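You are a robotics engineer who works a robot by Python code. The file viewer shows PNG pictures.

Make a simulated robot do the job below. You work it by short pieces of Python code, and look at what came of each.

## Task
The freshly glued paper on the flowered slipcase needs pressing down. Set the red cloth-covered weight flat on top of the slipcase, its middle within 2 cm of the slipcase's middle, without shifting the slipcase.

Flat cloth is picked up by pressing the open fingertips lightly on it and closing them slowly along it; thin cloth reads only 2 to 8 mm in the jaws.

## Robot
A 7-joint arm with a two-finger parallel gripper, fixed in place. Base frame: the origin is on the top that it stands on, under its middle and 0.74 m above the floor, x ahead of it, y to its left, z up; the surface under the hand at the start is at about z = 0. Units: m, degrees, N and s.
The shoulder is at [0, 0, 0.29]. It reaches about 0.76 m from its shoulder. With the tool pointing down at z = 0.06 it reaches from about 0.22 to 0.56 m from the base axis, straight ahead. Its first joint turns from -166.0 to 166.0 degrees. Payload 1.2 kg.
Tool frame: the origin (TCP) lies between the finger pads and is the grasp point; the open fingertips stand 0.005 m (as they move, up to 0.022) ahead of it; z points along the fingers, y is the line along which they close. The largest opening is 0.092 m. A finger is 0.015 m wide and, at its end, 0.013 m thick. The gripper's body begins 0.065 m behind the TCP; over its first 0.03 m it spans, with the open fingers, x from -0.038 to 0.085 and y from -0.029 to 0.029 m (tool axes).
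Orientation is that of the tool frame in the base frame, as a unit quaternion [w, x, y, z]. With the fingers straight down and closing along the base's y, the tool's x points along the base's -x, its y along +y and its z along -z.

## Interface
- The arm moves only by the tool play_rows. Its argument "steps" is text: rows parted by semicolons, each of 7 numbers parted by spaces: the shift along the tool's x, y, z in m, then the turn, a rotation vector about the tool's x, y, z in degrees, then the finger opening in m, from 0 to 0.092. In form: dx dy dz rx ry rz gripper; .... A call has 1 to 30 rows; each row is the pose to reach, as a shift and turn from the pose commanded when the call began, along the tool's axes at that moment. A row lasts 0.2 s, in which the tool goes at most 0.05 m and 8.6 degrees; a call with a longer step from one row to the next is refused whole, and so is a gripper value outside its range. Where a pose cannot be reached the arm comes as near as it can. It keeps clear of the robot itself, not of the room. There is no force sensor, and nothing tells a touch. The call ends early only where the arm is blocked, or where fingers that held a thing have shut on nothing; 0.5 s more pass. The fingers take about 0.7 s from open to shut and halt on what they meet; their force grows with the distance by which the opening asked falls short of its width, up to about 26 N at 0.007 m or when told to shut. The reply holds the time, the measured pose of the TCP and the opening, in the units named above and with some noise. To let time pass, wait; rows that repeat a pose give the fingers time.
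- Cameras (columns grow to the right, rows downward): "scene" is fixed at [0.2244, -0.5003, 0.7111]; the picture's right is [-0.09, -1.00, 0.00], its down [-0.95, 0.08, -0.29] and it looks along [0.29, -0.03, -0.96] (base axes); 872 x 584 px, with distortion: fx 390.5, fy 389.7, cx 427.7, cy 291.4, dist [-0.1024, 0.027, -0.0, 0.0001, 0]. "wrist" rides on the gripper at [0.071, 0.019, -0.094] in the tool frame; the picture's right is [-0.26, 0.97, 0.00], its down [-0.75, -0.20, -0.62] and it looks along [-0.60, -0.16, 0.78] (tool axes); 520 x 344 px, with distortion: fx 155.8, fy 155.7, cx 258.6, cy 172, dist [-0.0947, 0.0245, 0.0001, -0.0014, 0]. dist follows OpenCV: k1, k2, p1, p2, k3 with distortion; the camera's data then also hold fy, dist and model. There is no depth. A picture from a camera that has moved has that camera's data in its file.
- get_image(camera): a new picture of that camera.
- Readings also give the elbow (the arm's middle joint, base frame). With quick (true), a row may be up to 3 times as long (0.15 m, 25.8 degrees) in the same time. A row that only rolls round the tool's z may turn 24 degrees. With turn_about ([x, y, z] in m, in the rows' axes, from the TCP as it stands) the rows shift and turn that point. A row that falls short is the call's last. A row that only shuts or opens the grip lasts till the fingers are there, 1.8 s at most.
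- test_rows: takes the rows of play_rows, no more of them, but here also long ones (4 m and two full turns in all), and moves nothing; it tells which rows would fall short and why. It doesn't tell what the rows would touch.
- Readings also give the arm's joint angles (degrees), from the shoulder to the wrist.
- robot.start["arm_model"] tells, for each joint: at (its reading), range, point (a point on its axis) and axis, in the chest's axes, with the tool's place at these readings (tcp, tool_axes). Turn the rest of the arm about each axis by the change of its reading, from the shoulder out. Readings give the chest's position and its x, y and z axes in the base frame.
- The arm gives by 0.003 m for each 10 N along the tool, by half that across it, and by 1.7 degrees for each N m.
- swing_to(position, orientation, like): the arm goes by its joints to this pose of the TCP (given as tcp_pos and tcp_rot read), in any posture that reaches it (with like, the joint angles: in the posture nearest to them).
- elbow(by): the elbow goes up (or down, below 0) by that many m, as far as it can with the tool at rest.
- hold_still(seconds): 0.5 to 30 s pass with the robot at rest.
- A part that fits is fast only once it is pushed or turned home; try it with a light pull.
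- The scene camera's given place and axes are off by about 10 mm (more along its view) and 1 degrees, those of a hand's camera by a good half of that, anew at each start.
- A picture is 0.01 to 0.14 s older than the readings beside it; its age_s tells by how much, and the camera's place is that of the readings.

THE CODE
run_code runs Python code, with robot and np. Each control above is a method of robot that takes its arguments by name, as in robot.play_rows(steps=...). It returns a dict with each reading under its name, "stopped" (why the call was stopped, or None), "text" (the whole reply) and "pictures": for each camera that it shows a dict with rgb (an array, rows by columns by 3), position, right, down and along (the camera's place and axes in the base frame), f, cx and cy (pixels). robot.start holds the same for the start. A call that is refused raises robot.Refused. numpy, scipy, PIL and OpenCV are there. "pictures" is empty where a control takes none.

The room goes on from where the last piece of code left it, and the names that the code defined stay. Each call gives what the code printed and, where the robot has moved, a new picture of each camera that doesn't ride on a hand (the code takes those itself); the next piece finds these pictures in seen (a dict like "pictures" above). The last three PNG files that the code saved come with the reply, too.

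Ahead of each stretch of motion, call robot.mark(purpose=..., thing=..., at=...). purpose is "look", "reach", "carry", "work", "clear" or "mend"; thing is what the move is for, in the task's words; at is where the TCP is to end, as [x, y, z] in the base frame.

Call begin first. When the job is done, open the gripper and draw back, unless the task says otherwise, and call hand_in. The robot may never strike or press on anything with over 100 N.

Request:
begin()

```text
The code runs in /workdir/runs/start0.
t: 0.0
tcp_pos: [0.3402, -0.2327, 0.3128]
tcp_rot: [0.0, 0.0, 1.0, 0.0]
opening: 0.0921
joint angles: [33.1, 23.6, -2.4, 80.1, -4.1, 76.3, -31.3]
elbow: [0.1231, -0.0806, 0.542]
chest position: [-0.0001, -0.0012, 0.2899]
chest axes: [[1.0, 0.0, 0.0], [0.0, 1.0, 0.0], [0.0, 0.0, 1.0]]
at 0 s; pictures: scene
```

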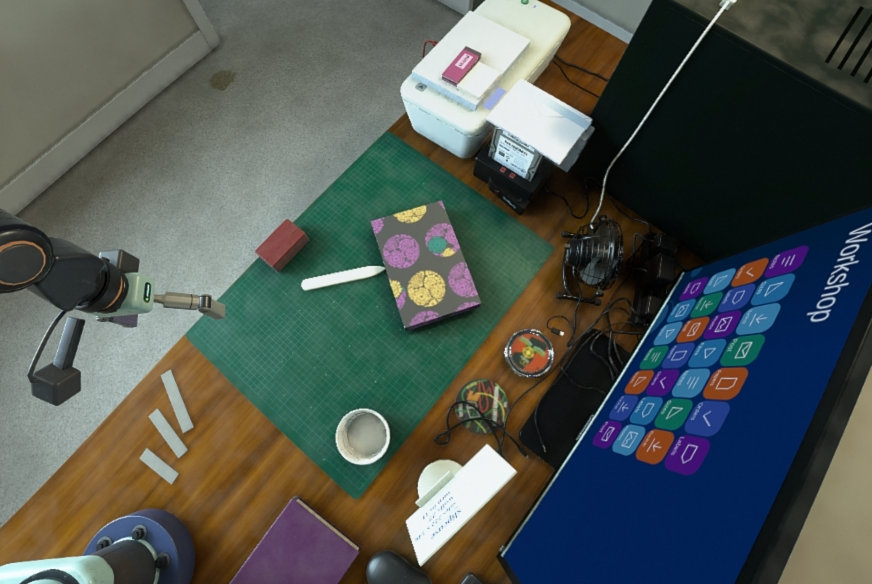

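```python
import cv2
from PIL import Image
print({k:v for k,v in robot.start.items() if k not in('pictures',)})
s=robot.start['pictures']['scene']
print({k:v for k,v in s.items() if k!='rgb'})
w=robot.get_image(camera='wrist')
print(w['text'])
w0=w['pictures']['wrist']
print({k:v for k,v in w0.items() if k!='rgb'})
Image.fromarray(w0['rgb']).resize((1560,1032),Image.LANCZOS).save('w0.png')
im=Image.fromarray(s['rgb'])
im.crop((240,200,330,290)).resize((1080,1080),Image.BICUBIC).save('c1.png')
im.crop((350,185,510,345)).resize((1120,1120),Image.BICUBIC).save('c2.png')
```

```text
{'stopped': None, 'text': 't: 0.0\ntcp_pos: [0.3402, -0.2327, 0.3128]\ntcp_rot: [0.0, 0.0, 1.0, 0.0]\nopening: 0.0921\njoint angles: [33.1, 23.6, -2.4, 80.1, -4.1, 76.3, -31.3]\nelbow: [0.1231, -0.0806, 0.542]\nchest position: [-0.0001, -0.0012, 0.2899]\nchest axes: [[1.0, 0.0, 0.0], [0.0, 1.0, 0.0], [0.0, 0.0, 1.0]]', 't': 0.0, 'tcp_pos': [0.3402, -0.2327, 0.3128], 'tcp_rot': [0.0, 0.0, 1.0, 0.0], 'opening': 0.0921, 'joint angles': [33.1, 23.6, -2.4, 80.1, -4.1, 76.3, -31.3], 'elbow': [0.1231, -0.0806, 0.542], 'chest position': [-0.0001, -0.0012, 0.2899], 'chest axes': [[1.0, 0.0, 0.0], [0.0, 1.0, 0.0], [0.0, 0.0, 1.0]], 'arm_model': {'at': [33.07, 23.61, -2.43, 80.11, -4.1, 76.27, -31.32], 'range': [[-164.0, 164.0], [-84.0, 118.0], [-147.0, 147.0], [2.0, 147.0], [-84.0, 84.0], [-115.0, 115.0], [-172.0, 172.0]], 'point': [[0.0, 0.0, -0.1], [0.0, 0.0, 0.0], [0.0292, -0.019, 0.0798], [0.1197, -0.0794, 0.2538], [0.2965, -0.2051, 0.2318], [0.3413, -0.2324, 0.2189], [0.3413, -0.2324, 0.1489]], 'axis': [[0.0, 0.0, -1.0], [0.5457, 0.838, 0.0], [0.3356, -0.2186, 0.9163], [0.5777, 0.8161, -0.017], [-0.2028, 0.1234, -0.9714], [0.5197, 0.8544, 0.0], [-0.0001, 0.0, -1.0]], 'slides': [False, False, False, False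, False, False, False], 'tcp': [0.3413, -0.2323, 0.0229], 'tool_axes': [[-1.0, -0.0001, 0.0001], [-0.0001, 1.0, 0.0], [-0.0001, 0.0, -1.0]]}}
{'position': array([ 0.2244, -0.5003,  0.7111]), 'right': array([-0.0883, -0.9961,  0.    ]), 'down': array([-0.9526,  0.0845, -0.2923]), 'along': array([ 0.2912, -0.0258, -0.9563]), 'f': 390.5, 'cx': 427.7, 'cy': 291.4, 'fy': 389.7, 'dist': array([-1.024e-01,  2.700e-02, -0.000e+00,  1.000e-04,  0.000e+00]), 'model': 'radial', 'age_s': 0.107}
taken
{'position': array([ 0.2703, -0.2138,  0.4067]), 'right': array([0.2595, 0.9658, 0.0012]), 'down': array([ 0.7545, -0.2036,  0.624 ]), 'along': array([ 0.6029, -0.161 , -0.7814]), 'f': 155.8, 'cx': 258.6, 'cy': 172.0, 'fy': 155.7, 'dist': array([-0.0947,  0.0245,  0.0001, -0.0014,  0.    ]), 'model': 'radial', 'age_s': 0.122}
at 0 s; pictures: w0.png, c1.png, c2.png
```

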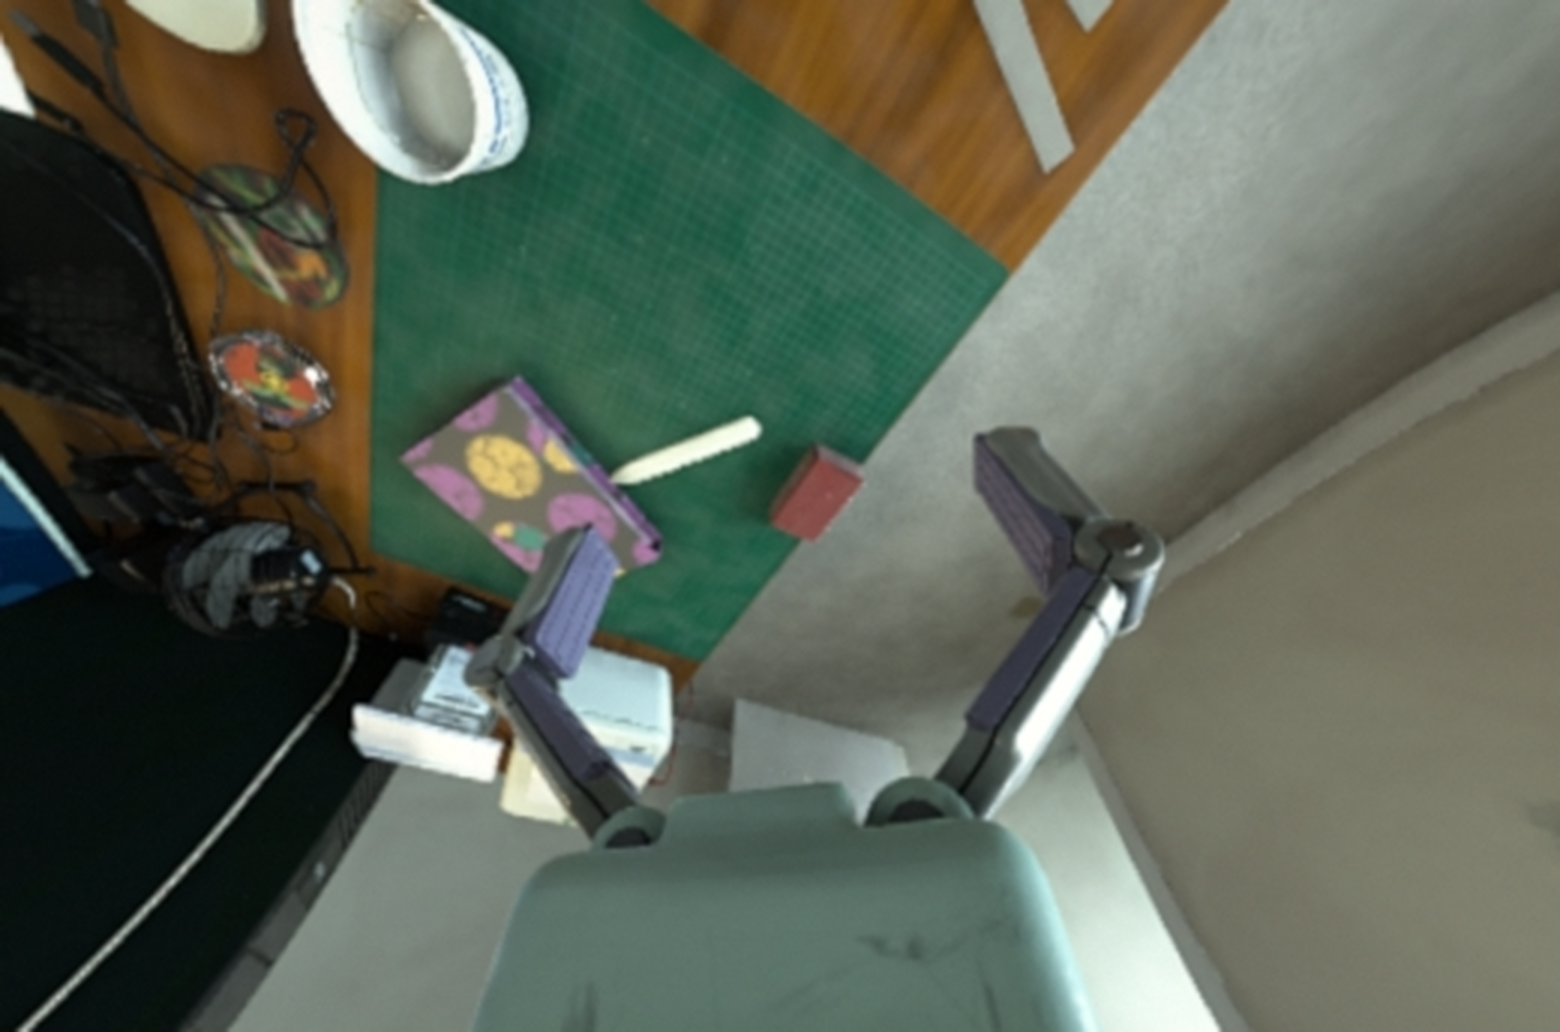

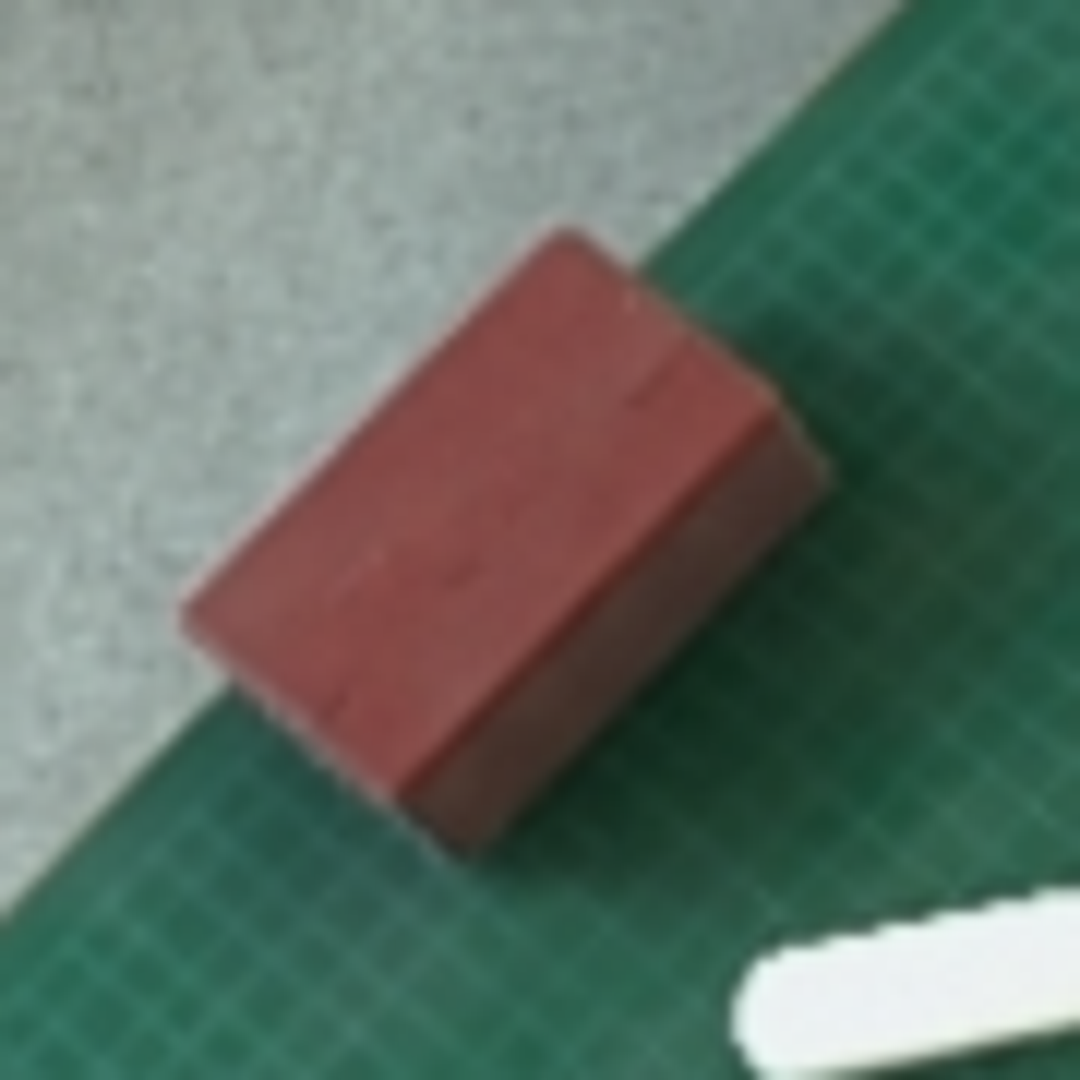

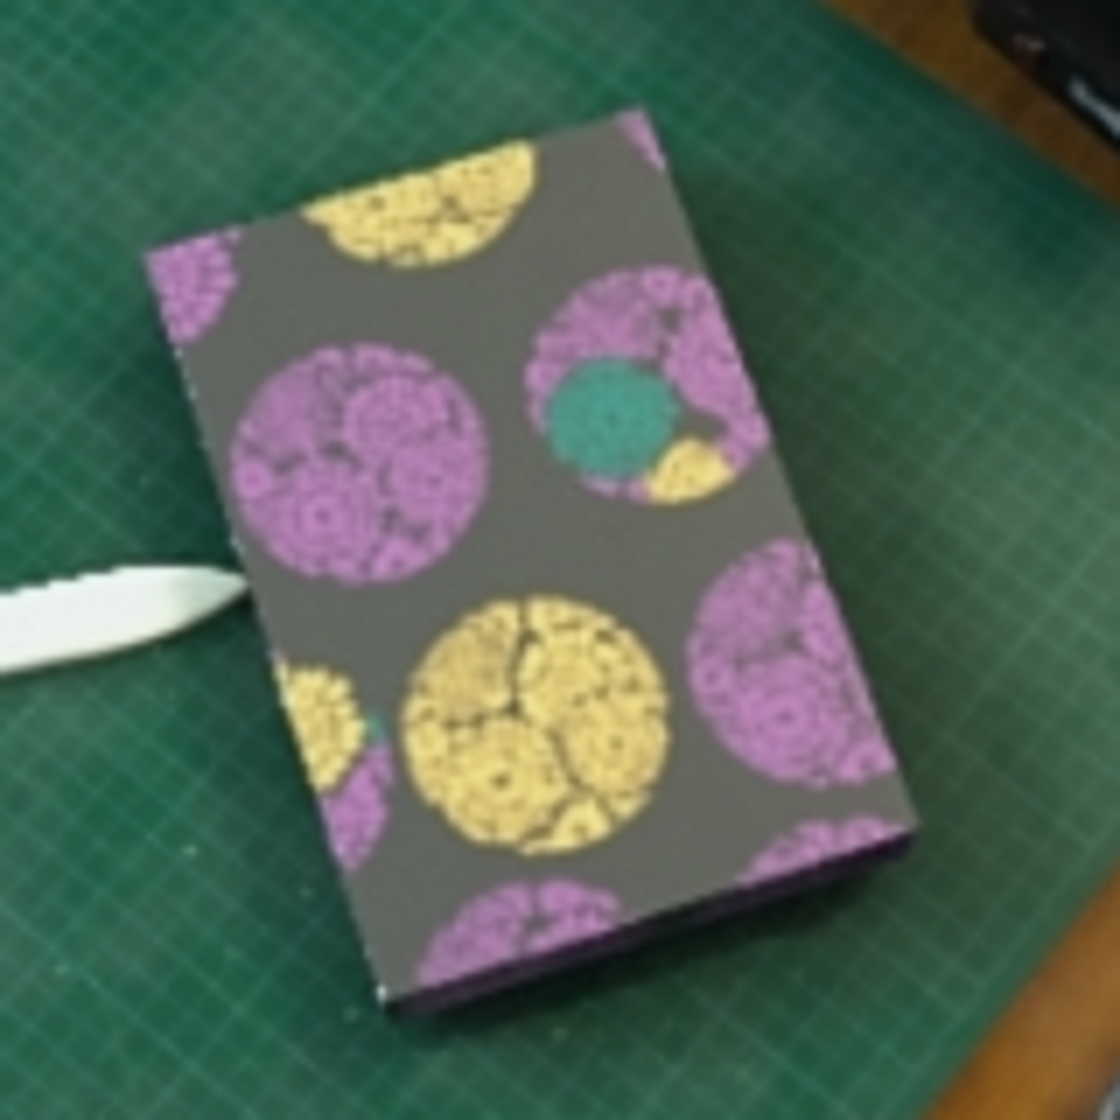

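```python
def avg(cam,n=6):
    ps=[robot.get_image(camera=cam)['pictures'][cam] for _ in range(n)]
    p=dict(ps[-1]); p['rgb']=np.mean([q['rgb'].astype(float) for q in ps],0).round().astype(np.uint8)
    for k in('position','right','down','along'): p[k]=np.mean([q[k] for q in ps],0)
    return p
w0=avg('wrist'); s0=avg('scene')
def crop(p,box,k,name):
    Image.fromarray(p['rgb']).crop(box).resize(((box[2]-box[0])*k,(box[3]-box[1])*k),Image.BICUBIC).save(name)
crop(w0,(245,138,300,193),20,'c1.png')
crop(w0,(125,115,230,205),11,'c2.png')
Image.fromarray(s0['rgb']).crop((390,430,530,570)).resize((980,980),Image.BICUBIC).rotate(130,Image.BICUBIC).save('c3.png')
def ray(p,uv):
    K=np.array([[p['f'],0,p['cx']],[0,p['fy'],p['cy']],[0,0,1]])
    n=cv2.undistortPointsIter(np.array([[uv]],float),K,np.array(p['dist'],float),None,None,(3,100,1e-10))[0,0]
    d=n[0]*np.array(p['right'])+n[1]*np.array(p['down'])+np.array(p['along'])
    return np.array(p['position']),d/np.linalg.norm(d)
def onz(p,uv,z):
    o,d=ray(p,uv); return o+d*(z-o[2])/d[2]
def tri(*obs):
    A=np.zeros((3,3));b=np.zeros(3);rs=[ray(*o) for o in obs]
    for o,d in rs:
        M=np.eye(3)-np.outer(d,d);A+=M;b+=M@o
    x=np.linalg.solve(A,b)
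    return x,[np.linalg.norm(np.cross(x-o,d)) for o,d in rs]
def proj(p,X):
    X=np.atleast_2d(X)-p['position']
    R=np.array([p['right'],p['down'],p['along']])
    K=np.array([[p['f'],0,p['cx']],[0,p['fy'],p['cy']],[0,0,1]])
    return cv2.projectPoints((X@R.T).astype(float),np.zeros(3),np.zeros(3),K,np.array(p['dist'],float))[0][:,0]
np.set_printoptions(precision=4,suppress=True)
```

```text
at 0 s; pictures: c1.png, c2.png, c3.png
```

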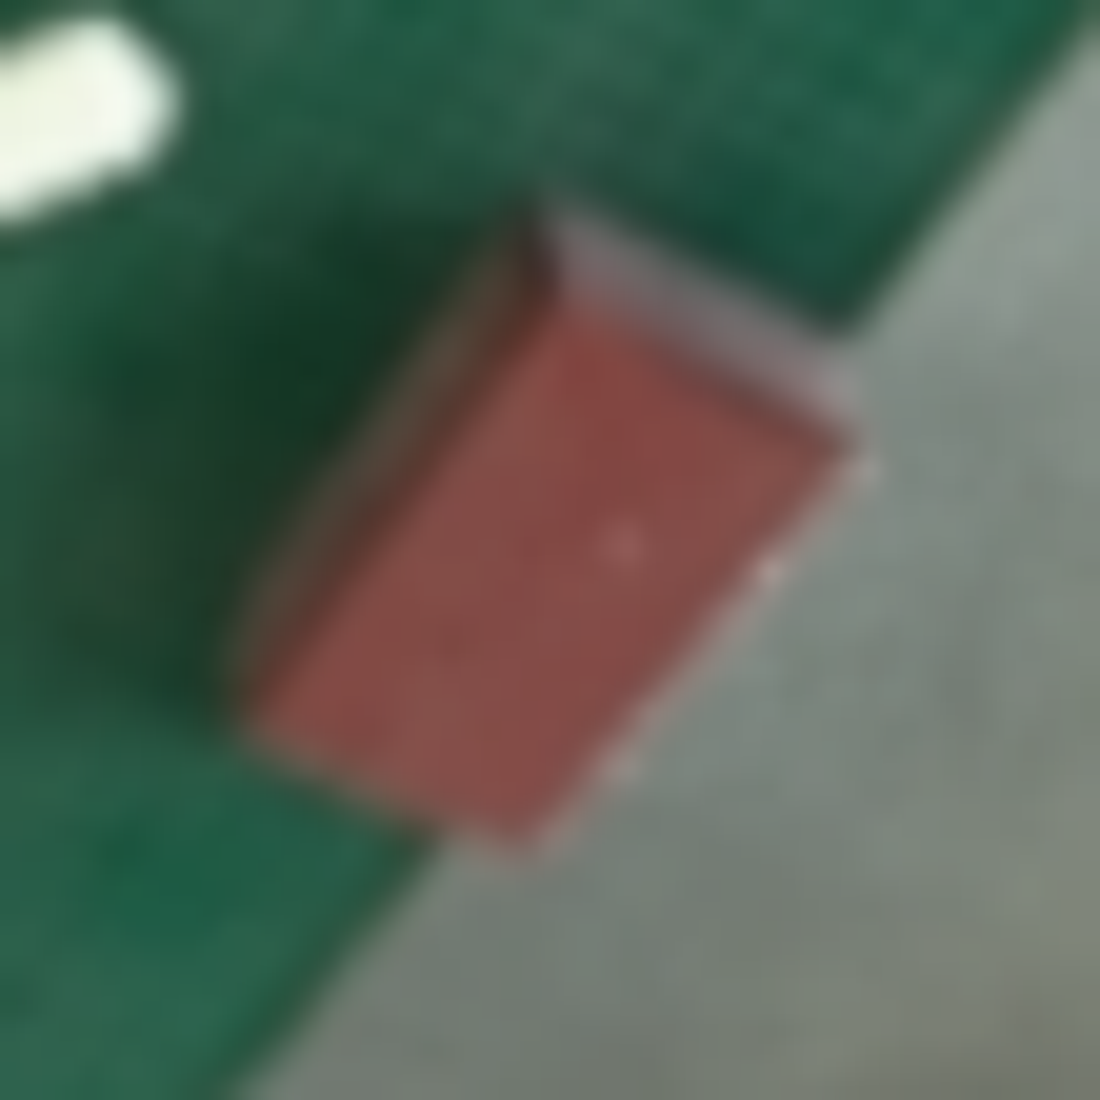

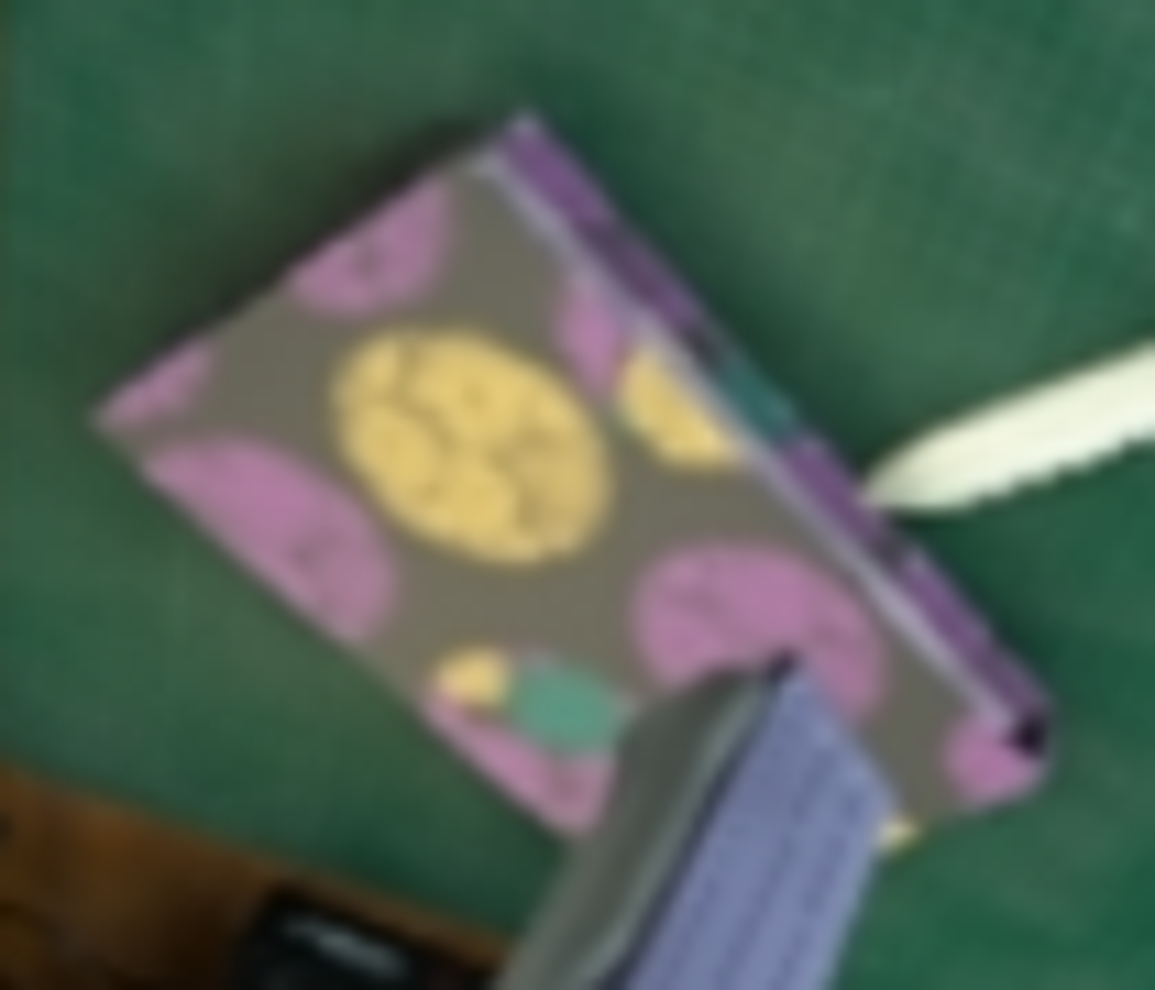

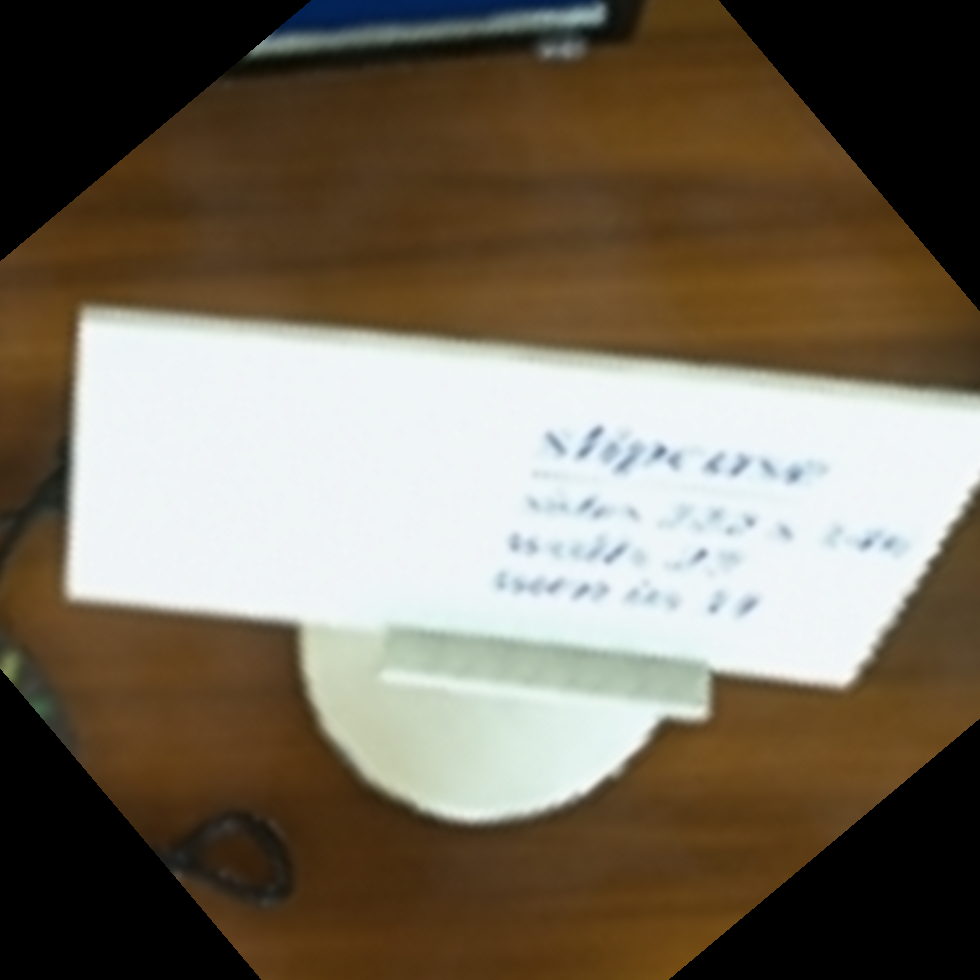

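```python
def px(box,k,x,y): return (box[0]+x/k-0.5,box[1]+y/k-0.5)
S=lambda x,y:px((240,200),12,x,y); W=lambda x,y:px((245,138),20,x,y)
wt={'A':(S(568,218),W(520,870)),'B':(S(785,400),W(230,725)),'C':(S(400,800),W(565,290)),'D':(S(175,618),W(872,445)),'Cb':(S(468,868),W(540,185)),'Bb':(S(838,475),W(225,640))}
for k,(a,b) in wt.items(): print(k,*tri((s0,a),(w0,b)),onz(s0,a,0.002),onz(w0,b,0.002))
S2=lambda x,y:px((350,185),7,x,y); W2=lambda x,y:px((125,115),11,x,y)
sc={'TL':(S2(143,255),W2(1045,775)),'BL':(S2(383,998),W2(482,158)),'BR':(S2(918,828),W2(88,418)),'yel':(S2(535,725),W2(470,447)),'teal':(S2(612,417),W2(563,707))}
for k,(a,b) in sc.items(): print(k,*tri((s0,a),(w0,b)))
for k,(a,b) in {'mat1':((186,336),(1010/3-.5,270/3-.5)),'mat2':((556,248),(370/3-.5,550/3-.5)),'mat3':((388,131),(700/3-.5,662/3-.5)),'tip':((384.5,268),(612/3-.5,478/3-.5))}.items(): print(k,*tri((s0,a),(w0,b)))
for z in(0.025,0.035):
    c=[onz(s0,S2(*q),z) for q in[(143,255),(642,105),(918,828),(383,998)]]
    print(z,np.array(c),np.mean(c,0),[np.linalg.norm(c[i]-c[i-1]) for i in range(4)])
```

```text
A [ 0.599  -0.2613  0.0421] [np.float64(0.0022097470870323555), np.float64(0.002209747087032479)] [ 0.6238 -0.2455  0.002 ] [ 0.6322 -0.2675  0.002 ]
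B [ 0.5619 -0.2976  0.0404] [np.float64(0.0038686042010620393), np.float64(0.003868604201062256)] [ 0.5855 -0.2837  0.002 ] [ 0.5875 -0.3076  0.002 ]
C [ 0.5041 -0.2332  0.0313] [np.float64(0.0028823616958872054), np.float64(0.0028823616958871755)] [ 0.5192 -0.2201  0.002 ] [ 0.5189 -0.2358  0.002 ]
D [ 0.5394 -0.1954  0.0327] [np.float64(0.001953704019479172), np.float64(0.001953704019479185)] [ 0.5556 -0.1802  0.002 ] [ 0.5591 -0.1949  0.002 ]
Cb [ 0.5019 -0.2345  0.005 ] [np.float64(0.003033299115874461), np.float64(0.0030332991158745167)] [ 0.5061 -0.2319  0.002 ] [ 0.5003 -0.2356  0.002 ]
Bb [ 0.56   -0.2991  0.019 ] [np.float64(0.002304284953126234), np.float64(0.002304284953126245)] [ 0.5707 -0.2929  0.002 ] [ 0.57   -0.3035  0.002 ]
TL [ 0.5728 -0.4228  0.0447] [np.float64(0.0037422023469314966), np.float64(0.003742202346931408)]
BL [ 0.3619 -0.472   0.0435] [np.float64(0.004456091112630539), np.float64(0.004456091112630625)]
BR [ 0.3909 -0.6089  0.0516] [np.float64(0.0050872027429973475), np.float64(0.005087202742997325)]
yel [ 0.4268 -0.5161  0.0507] [np.float64(0.004958808082602842), np.float64(0.004958808082602811)]
teal [ 0.5102 -0.5441  0.0497] [np.float64(0.004840768277077931), np.float64(0.004840768277077884)]
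mat1 [ 0.3948 -0.0383 -0.0225] [np.float64(0.003239955110201417), np.float64(0.0032399551102013703)]
mat2 [ 0.4941 -0.7737  0.0229] [np.float64(0.005177305259481813), np.float64(0.005177305259481822)]
mat3 [ 0.7995 -0.4675  0.0207] [np.float64(0.0037981147639307503), np.float64(0.003798114763930662)]
tip [ 0.4844 -0.4426  0.0158] [np.float64(0.005088960221509361), np.float64(0.005088960221509365)]
0.025 [[ 0.5872 -0.419   0.025 ]
 [ 0.6221 -0.5626  0.025 ]
 [ 0.4031 -0.6131  0.025 ]
 [ 0.3704 -0.471   0.025 ]] [ 0.4957 -0.5164  0.025 ] [np.float64(0.22295205407047103), np.float64(0.1477597038110089), np.float64(0.22470149200598027), np.float64(0.14578073918901463)]
0.035 [[ 0.5819 -0.4202  0.035 ]
 [ 0.6163 -0.5617  0.035 ]
 [ 0.4005 -0.6115  0.035 ]
 [ 0.3683 -0.4715  0.035 ]] [ 0.4917 -0.5162  0.035 ] [np.float64(0.2197024978239986), np.float64(0.14560608620700066), np.float64(0.2214264374657386), np.float64(0.14365596526117583)]
at 0 s; pictures: none, as the robot has not moved
```

```python
from scipy.spatial.transform import Rotation as Rot, Slerp
from scipy.optimize import least_squares
am=robot.start['arm_model']; CH=np.array([0,0,0.29])
q0=np.array(am['at']); rng=np.array(am['range']); AX=np.array(am['axis']); AX/=np.linalg.norm(AX,axis=1)[:,None]; PT=np.array(am['point'])
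def fk(q,allp=False):
    R=np.eye(3);t=np.zeros(3);P=[]
    for i in range(7):
        P.append(R@PT[i]+t+CH)
        Ri=Rot.from_rotvec(AX[i]*np.radians(q[i]-q0[i])).as_matrix()
        t=t+R@(PT[i]-Ri@PT[i]);R=R@Ri
    p=R@np.array(am['tcp'])+t+CH; Rt=R@np.array(am['tool_axes']).T
    return (p,Rt,np.array(P)) if allp else (p,Rt)
def ori(az,tilt,up=True):
    a,t=np.radians([az,tilt]);h=np.array([np.cos(a),np.sin(a),0]);e=np.array([0,0,1.])
    z=h*np.sin(t)-e*np.cos(t); x=h*np.cos(t)+e*np.sin(t)
    if not up:x=-x
    return np.array([x,np.cross(z,x),z]).T
def ik(p,R,qi):
    def f(q):
        a,b=fk(q);return np.r_[(a-p)*1000,Rot.from_matrix(b@R.T).as_rotvec()*1000,(q-qi)*0.003]
    r=least_squares(f,np.clip(qi,rng[:,0]+.1,rng[:,1]-.1),bounds=(rng[:,0],rng[:,1]))
    return r.x,np.linalg.norm(r.fun[:3]),np.degrees(np.linalg.norm(r.fun[3:6])/1000)
np.set_printoptions(precision=1,suppress=True,linewidth=150)
for tilt in(45,50,55,60,65):
    qa,e,e2=ik(np.array([0.558,-0.245,0.022]),ori(-45,tilt),np.array([24,60,0,50,0,20,-155.]))
    print('tilt',tilt,'pick',qa,round(e,1),round(e2,1))
    for az in(-46,-52,-58,-65):
        qb,e,e2=ik(np.array([0.492,-0.516,0.055]),ori(az,tilt),qa)
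        print('   place',az,qb,round(e,1),round(e2,1))
np.set_printoptions(precision=4,suppress=True)
crop(s0,(0,190,260,420),5,'c1.png')
crop(s0,(0,460,260,584),5,'c2.png')
```

```text
tilt 45 pick [  12.7   73.6   -5.9   66.4   16.8    0.7 -153.6] 0.0 0.0
   place -46 [  46.2   93.6   -7.2   12.2   -5.6   28.6 -172. ] 19.1 0.1
   place -52 [  44.1   93.7   -8.4   12.2   -0.    29.5 -168.1] 19.7 0.1
   place -58 [  41.9   93.9  -16.6   12.2   -0.    31.1 -156.2] 22.3 0.2
   place -65 [  39.5   94.1  -24.8   12.2   -0.    34.2 -143.8] 27.6 0.2
tilt 50 pick [  11.5   74.2   -5.9   68.9   20.    -6.4 -151.6] 0.0 0.0
   place -46 [  46.1   95.1   -7.6   12.2   -4.8   22.3 -172. ] 10.1 0.1
   place -52 [  43.7   95.2  -11.    12.2   -0.    23.3 -165.7] 10.8 0.1
   place -58 [  41.1   95.4  -21.4   12.2   -0.    25.5 -151.8] 13.7 0.1
   place -65 [  38.5   95.8  -31.    12.2   -0.    29.4 -138.1] 19.5 0.1
tilt 55 pick [  10.4   75.4   -5.9   70.5   23.5  -12.8 -149.2] 0.0 0.0
   place -46 [  46.    96.6   -7.9   12.2   -3.9   15.9 -172. ] 2.7 0.0
   place -52 [  43.2   96.8  -14.9   12.2   -0.    17.1 -161.8] 3.5 0.0
   place -58 [  40.2   97.2  -28.1   12.2   -0.    20.  -145.3] 6.7 0.0
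   place -65 [  37.3   97.7  -39.    12.2   -0.    24.9 -130.5] 13.0 0.1
tilt 60 pick [   9.3   77.2   -5.9   71.2   27.4  -18.7 -146.4] 0.0 0.0
   place -46 [  43.6   93.1  -16.9   23.7   -5.6    2.8 -163.4] 0.0 0.0
   place -52 [  41.4   94.1  -16.2   21.8    1.8    5.9 -160.3] 0.0 0.0
   place -58 [  39.    99.4  -38.1   12.2    0.    14.9 -135.4] 1.4 0.0
   place -65 [  36.1  100.1  -49.3   12.2   -0.    21.2 -120.4] 8.1 0.0
tilt 65 pick [   8.2   79.5   -5.9   71.    31.9  -23.9 -143.2] 0.0 0.0
   place -46 [  41.4   92.4  -21.9   29.8   -4.3   -7.1 -158.4] 0.0 0.0
   place -52 [  39.6   93.1  -18.9   28.3    3.6   -3.6 -157. ] 0.0 0.0
   place -58 [  38.3   97.1  -19.3   19.8   10.7    4.  -153.7] 0.0 0.0
   place -65 [  35.   102.9  -62.4   12.2   -0.    18.5 -107.6] 5.1 0.0
at 0 s; pictures: c1.png, c2.png
```

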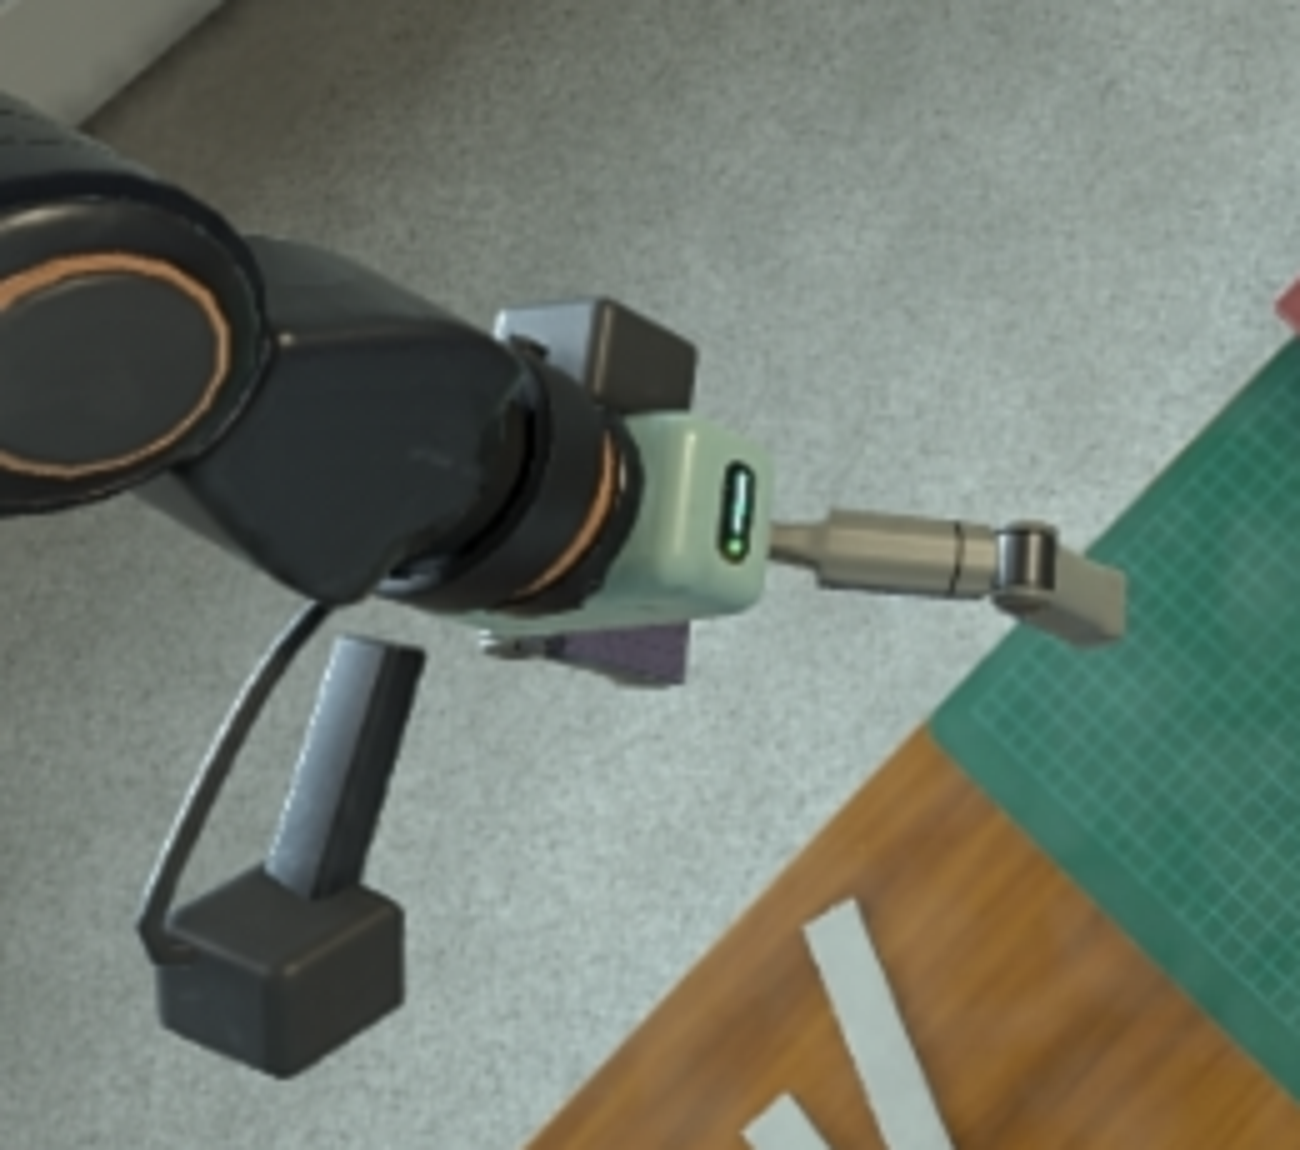

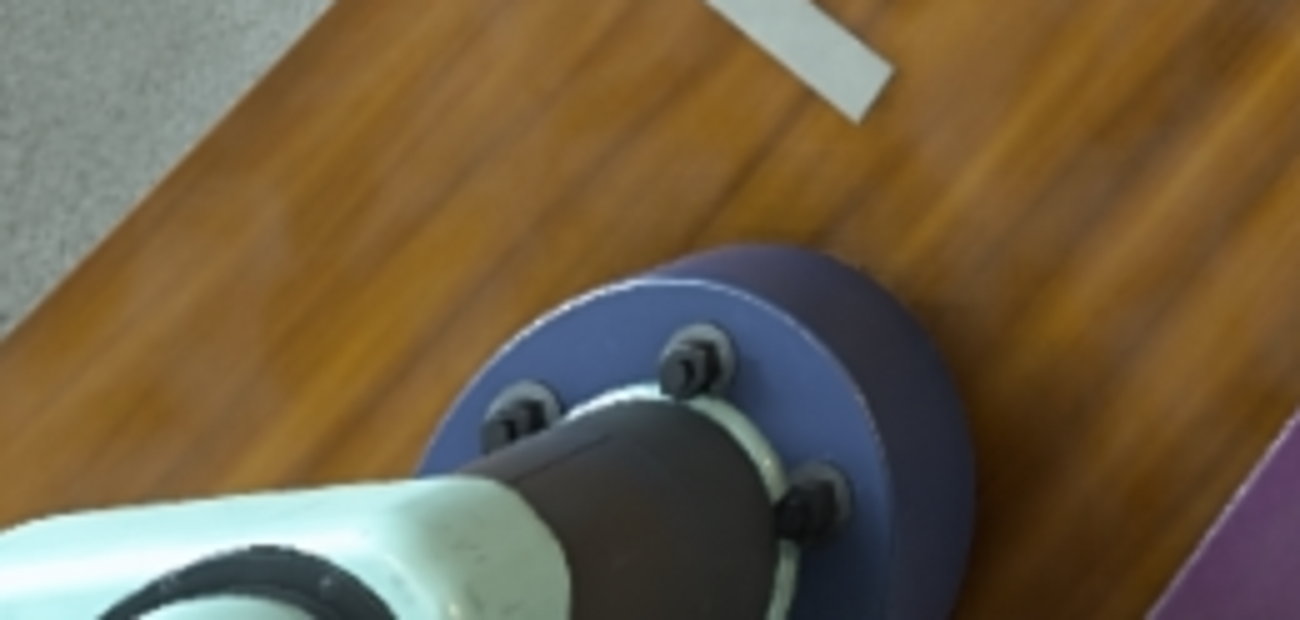

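```python
crop(w0,(280,130,400,290),7,'c1.png')
crop(w0,(145,165,235,295),8,'c2.png')
def ortho(p,z,x0=0.1,x1=0.85,y0=-0.85,y1=0.05,res=0.001):
    xs=np.arange(x1,x0,-res);ys=np.arange(y1,y0,-res)
    X,Y=np.meshgrid(xs,ys,indexing='ij')
    P=np.stack([X,Y,np.full_like(X,z)],-1).reshape(-1,3)
    uv=projf(p,P).reshape(*X.shape,2).astype(np.float32)
    return cv2.remap(p['rgb'],uv[...,0],uv[...,1],cv2.INTER_CUBIC)
def projf(p,X):
    R=np.array([p['right'],p['down'],p['along']]);c=(np.atleast_2d(X)-p['position'])@R.T
    x=c[:,0]/c[:,2];y=c[:,1]/c[:,2];k1,k2,p1,p2,k3=p['dist'];r=x*x+y*y;g=1+k1*r+k2*r*r
    return np.stack([p['f']*(x*g+2*p1*x*y+p2*(r+2*x*x))+p['cx'],p['fy']*(y*g+p1*(r+2*y*y)+2*p2*x*y)+p['cy']],-1)
Image.fromarray(np.hstack([ortho(s0,0.002),ortho(w0,0.002)])).save('c3.png')
```

```text
at 0 s; pictures: c1.png, c2.png, c3.png
```

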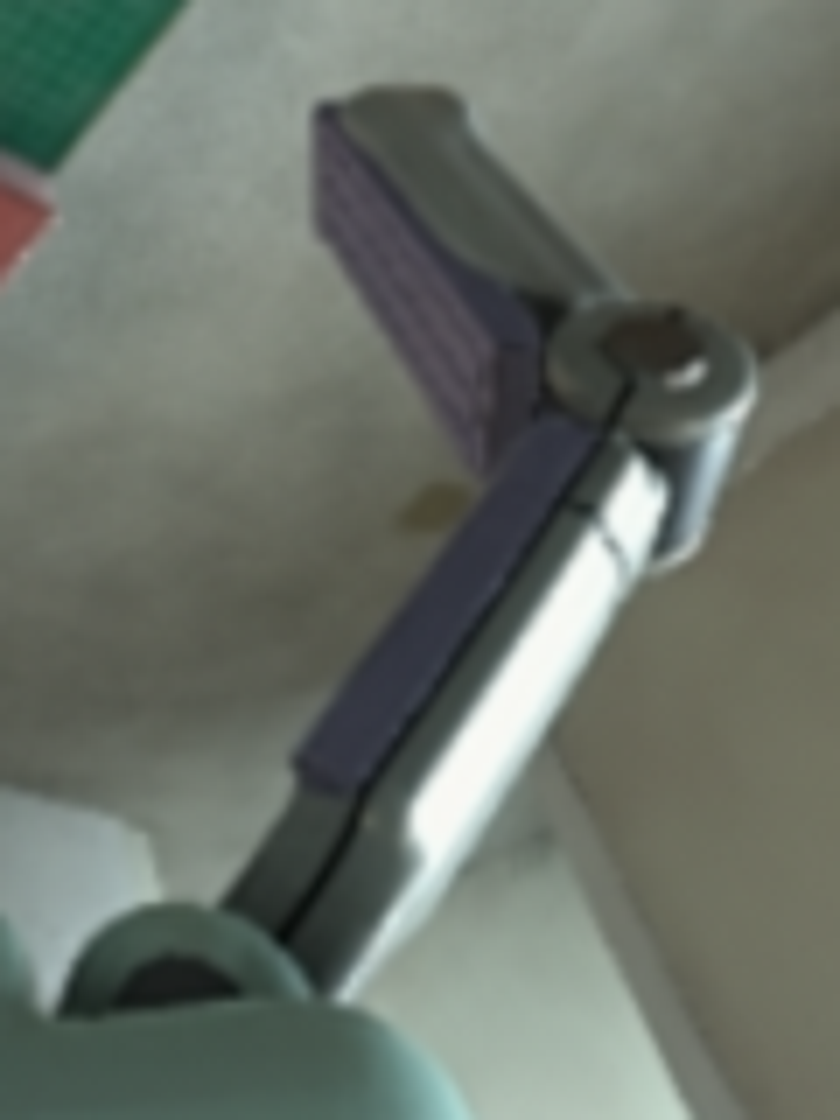

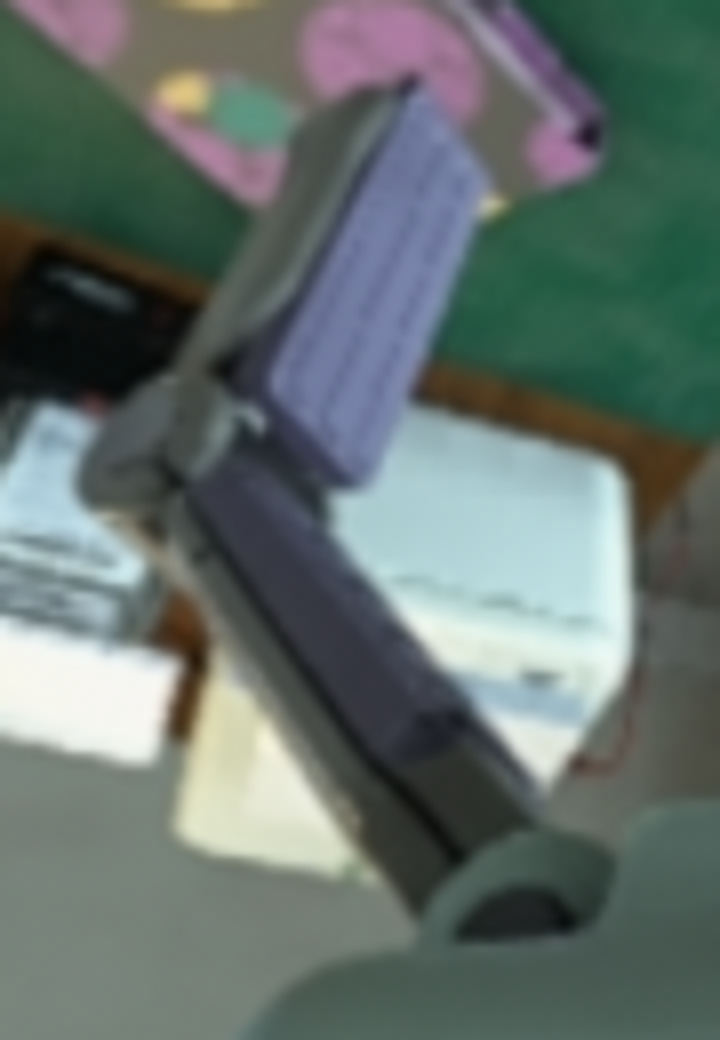

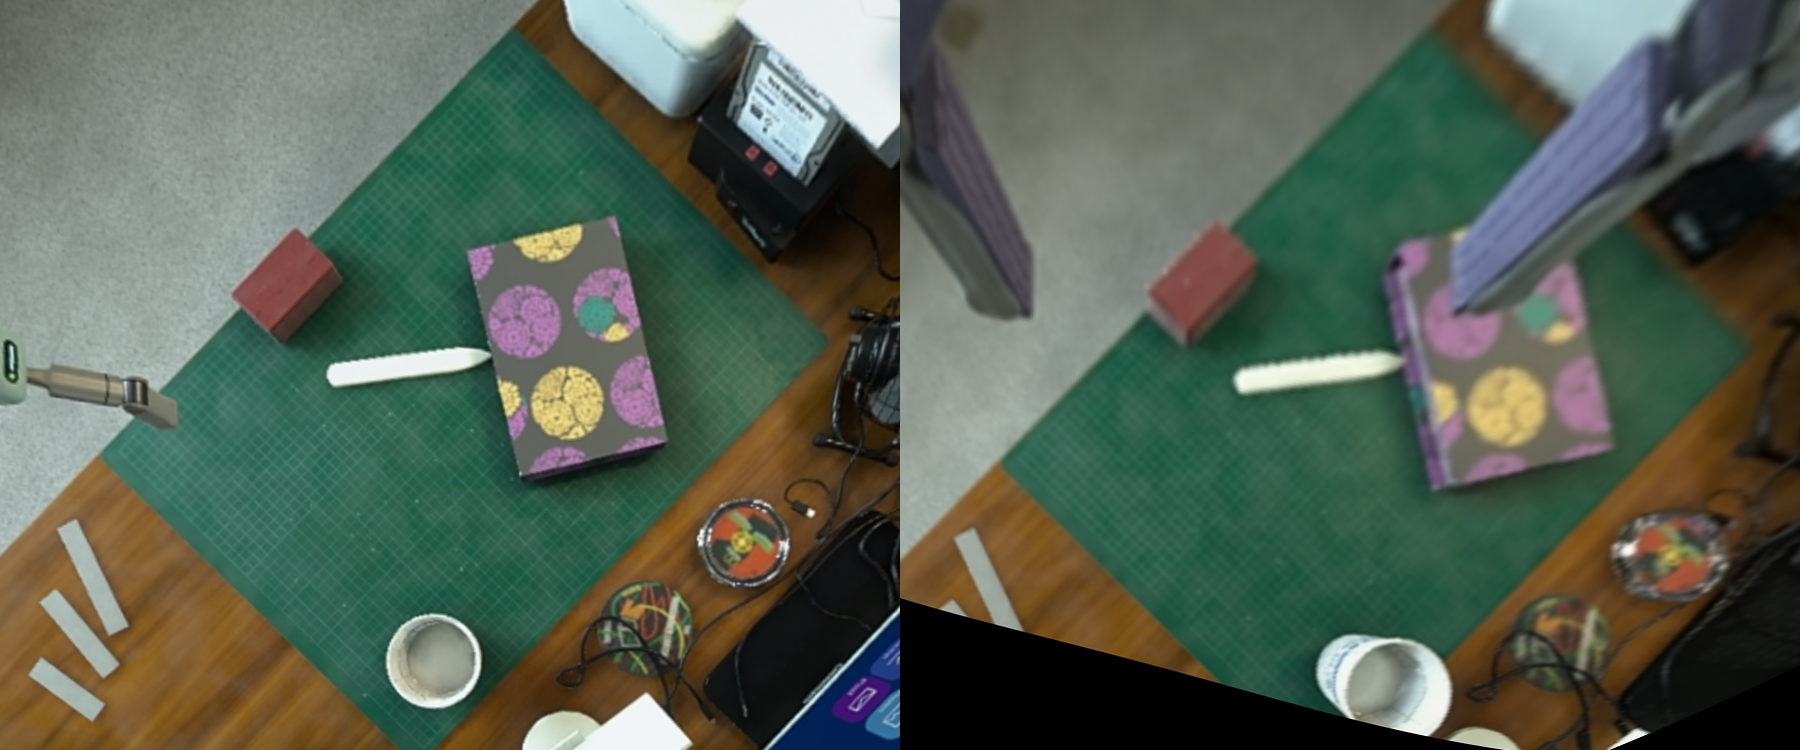

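```python
P0=np.array([0.3413,-0.2325,0.3128]);R0=np.diag([-1.,1,-1])
def intool(p,uv,P,R,ax,val):
    o,d=ray(p,uv);o=R.T@(o-P);d=R.T@d;return o+d*(val-o[ax])/d[ax]
Fr=lambda x,y:px((280,130),7,x,y);Fl=lambda x,y:px((145,165),8,x,y)
for n,uv,x in[('Rtip',Fr(312,103),.0065),('Rtipfar',Fr(315,235),-.0065),('Rpadend',Fr(497,345),.0065),('Rpadendfar',Fr(483,485),-.0065),('Rknuckle',Fr(655,350),.009),('Rprox0',Fr(540,415),.0065),('Rprox1',Fr(295,765),.0065),('Rbase',Fr(180,1010),.009),
 ('Ltip',Fl(415,80),.0065),('Ltipfar',Fl(490,180),-.0065),('Lpadend',Fl(268,392),.0065),('Lpadendfar',Fl(365,487),-.0065),('Lknuckle',Fl(130,435),.009),('Lbase',Fl(515,930),.009)]:
    print(n,intool(w0,uv,P0,R0,0,x))
def rows(Pc,Rc,poses):
    out=[]
    for p,R,g in poses:
        d=Rc.T@(p-Pc);r=np.degrees(Rot.from_matrix(Rc.T@R).as_rotvec())
        out.append(' '.join(f'{v:.5f}' for v in[*d,*r,g]))
    return '; '.join(out)
def path1(Pe,az,tilt,n):
    out=[]
    for i in range(1,n+1):
        u=i/n
        a=0.18
        s=(u*u/(2*a) if u<a else (u-a/2 if u<1-a else 1-a-(1-u)**2/(2*a)))/(1-a)
        Rz=Rot.from_euler('z',(180+az)*s,degrees=True).as_matrix()
        ax=np.array([np.sin(np.radians(az)),-np.cos(np.radians(az)),0])
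        Rt=Rot.from_rotvec(ax*np.radians(tilt*s)).as_matrix()
        p=P0+(Pe-P0)*np.array([s,s,s**1.6])
        out.append((p,Rt@Rz@R0,0.092))
    return out
Rg=ori(-46,55);G=np.array([0.556,-0.243,0.035])
Pe=G-Rg[:,2]*0.075+np.array([0,0,0.035])
pp=path1(Pe,-46,55,22)
print(Pe,np.abs(pp[-1][1]-Rg).max(),max(np.degrees(Rot.from_matrix(a[1].T@b[1]).magnitude()) for a,b in zip(pp,pp[1:])))
more=[(G,Rg,.092),(G+[0,0,0.07],Rg,.092),(np.array([0.53,-0.39,0.115]),ori(-49,55),.092),(np.array([0.488,-0.512,0.10]),ori(-50,55),.092),(np.array([0.488,-0.512,0.065]),ori(-50,55),.092)]
print(robot.test_rows(steps=rows(P0,R0,pp))['text'])
print(robot.test_rows(steps=rows(P0,R0,pp+more)))
```

```text
Rtip [0.0065 0.0512 0.0061]
Rtipfar [-0.0065  0.0496  0.0005]
Rpadend [ 0.0065  0.0528 -0.0329]
Rpadendfar [-0.0065  0.0517 -0.0358]
Rknuckle [ 0.009   0.0612 -0.0388]
Rprox0 [ 0.0065  0.0525 -0.0405]
Rprox1 [ 0.0065  0.0282 -0.0628]
Rbase [ 0.009   0.0189 -0.0757]
Ltip [ 0.0065 -0.0515  0.0037]
Ltipfar [-0.0065 -0.0488  0.0012]
Lpadend [ 0.0065 -0.0515 -0.0353]
Lpadendfar [-0.0065 -0.0502 -0.0359]
Lknuckle [ 0.009  -0.0606 -0.0396]
Lbase [ 0.009  -0.018  -0.0752]
[ 0.5133 -0.1988  0.113 ] 2.7755575615628914e-16 8.028468181375729
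every row is in reach
{'stopped': None, 'text': 'every row is in reach', 'every row is in reach': '', 'pictures': {}}
at 0 s; pictures: scene
```

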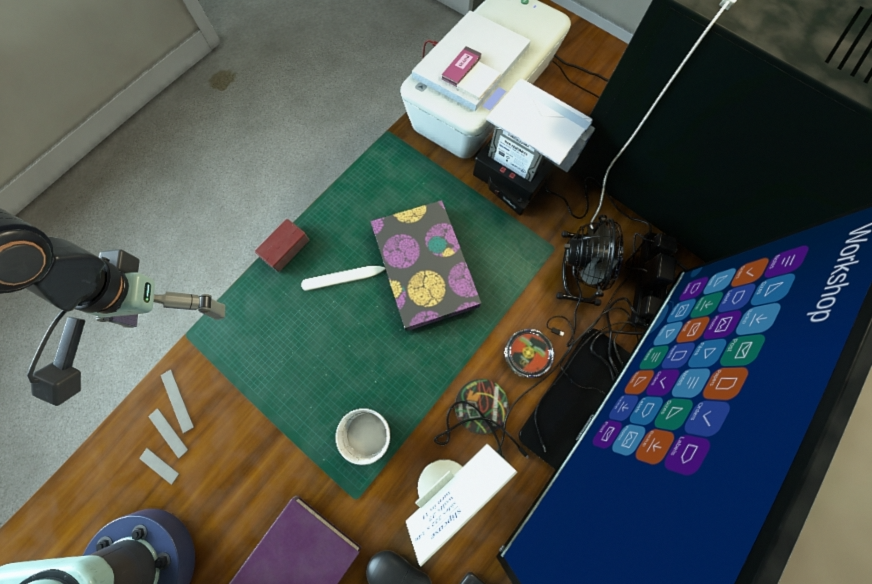

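```python
robot.mark(purpose='reach',thing='red cloth-covered weight',at=[float(v) for v in G])
r=robot.play_rows(steps=rows(P0,R0,pp));print(r['text'])
Pc,Rc=pp[-1][0].copy(),pp[-1][1].copy()
w1=avg('wrist');s1=avg('scene')
print({k:v for k,v in w1.items() if k!='rgb'})
Image.fromarray(w1['rgb']).resize((1560,1032),Image.LANCZOS).save('w1.png')
```

```text
t: 4.9
tcp_pos: [0.5147, -0.1991, 0.1134]
tcp_rot: [0.18, 0.817, -0.345, 0.426]
opening: 0.0921
joint angles: [-11.4, 58.3, -30.1, 96.9, 13.9, -11.1, -132.6]
elbow: [0.2573, 0.0387, 0.4208]
joints allow a turn about the tool's z of: [360.0, -90.0]
chest position: [-0.0001, -0.0012, 0.2899]
chest axes: [[1.0, 0.0, 0.0], [0.0, 1.0, 0.0], [0.0, 0.0, 1.0]]
{'position': array([ 0.4759, -0.186 ,  0.2257]), 'right': array([-0.7964, -0.5659, -0.2135]), 'down': array([-0.5124,  0.8187, -0.2591]), 'along': array([ 0.3215, -0.0969, -0.9419]), 'f': 155.8, 'cx': 258.6, 'cy': 172.0, 'fy': 155.7, 'dist': array([-0.0947,  0.0245,  0.0001, -0.0014,  0.    ]), 'model': 'radial', 'age_s': 0.097}
at 5 s; pictures: scene, w1.png
```

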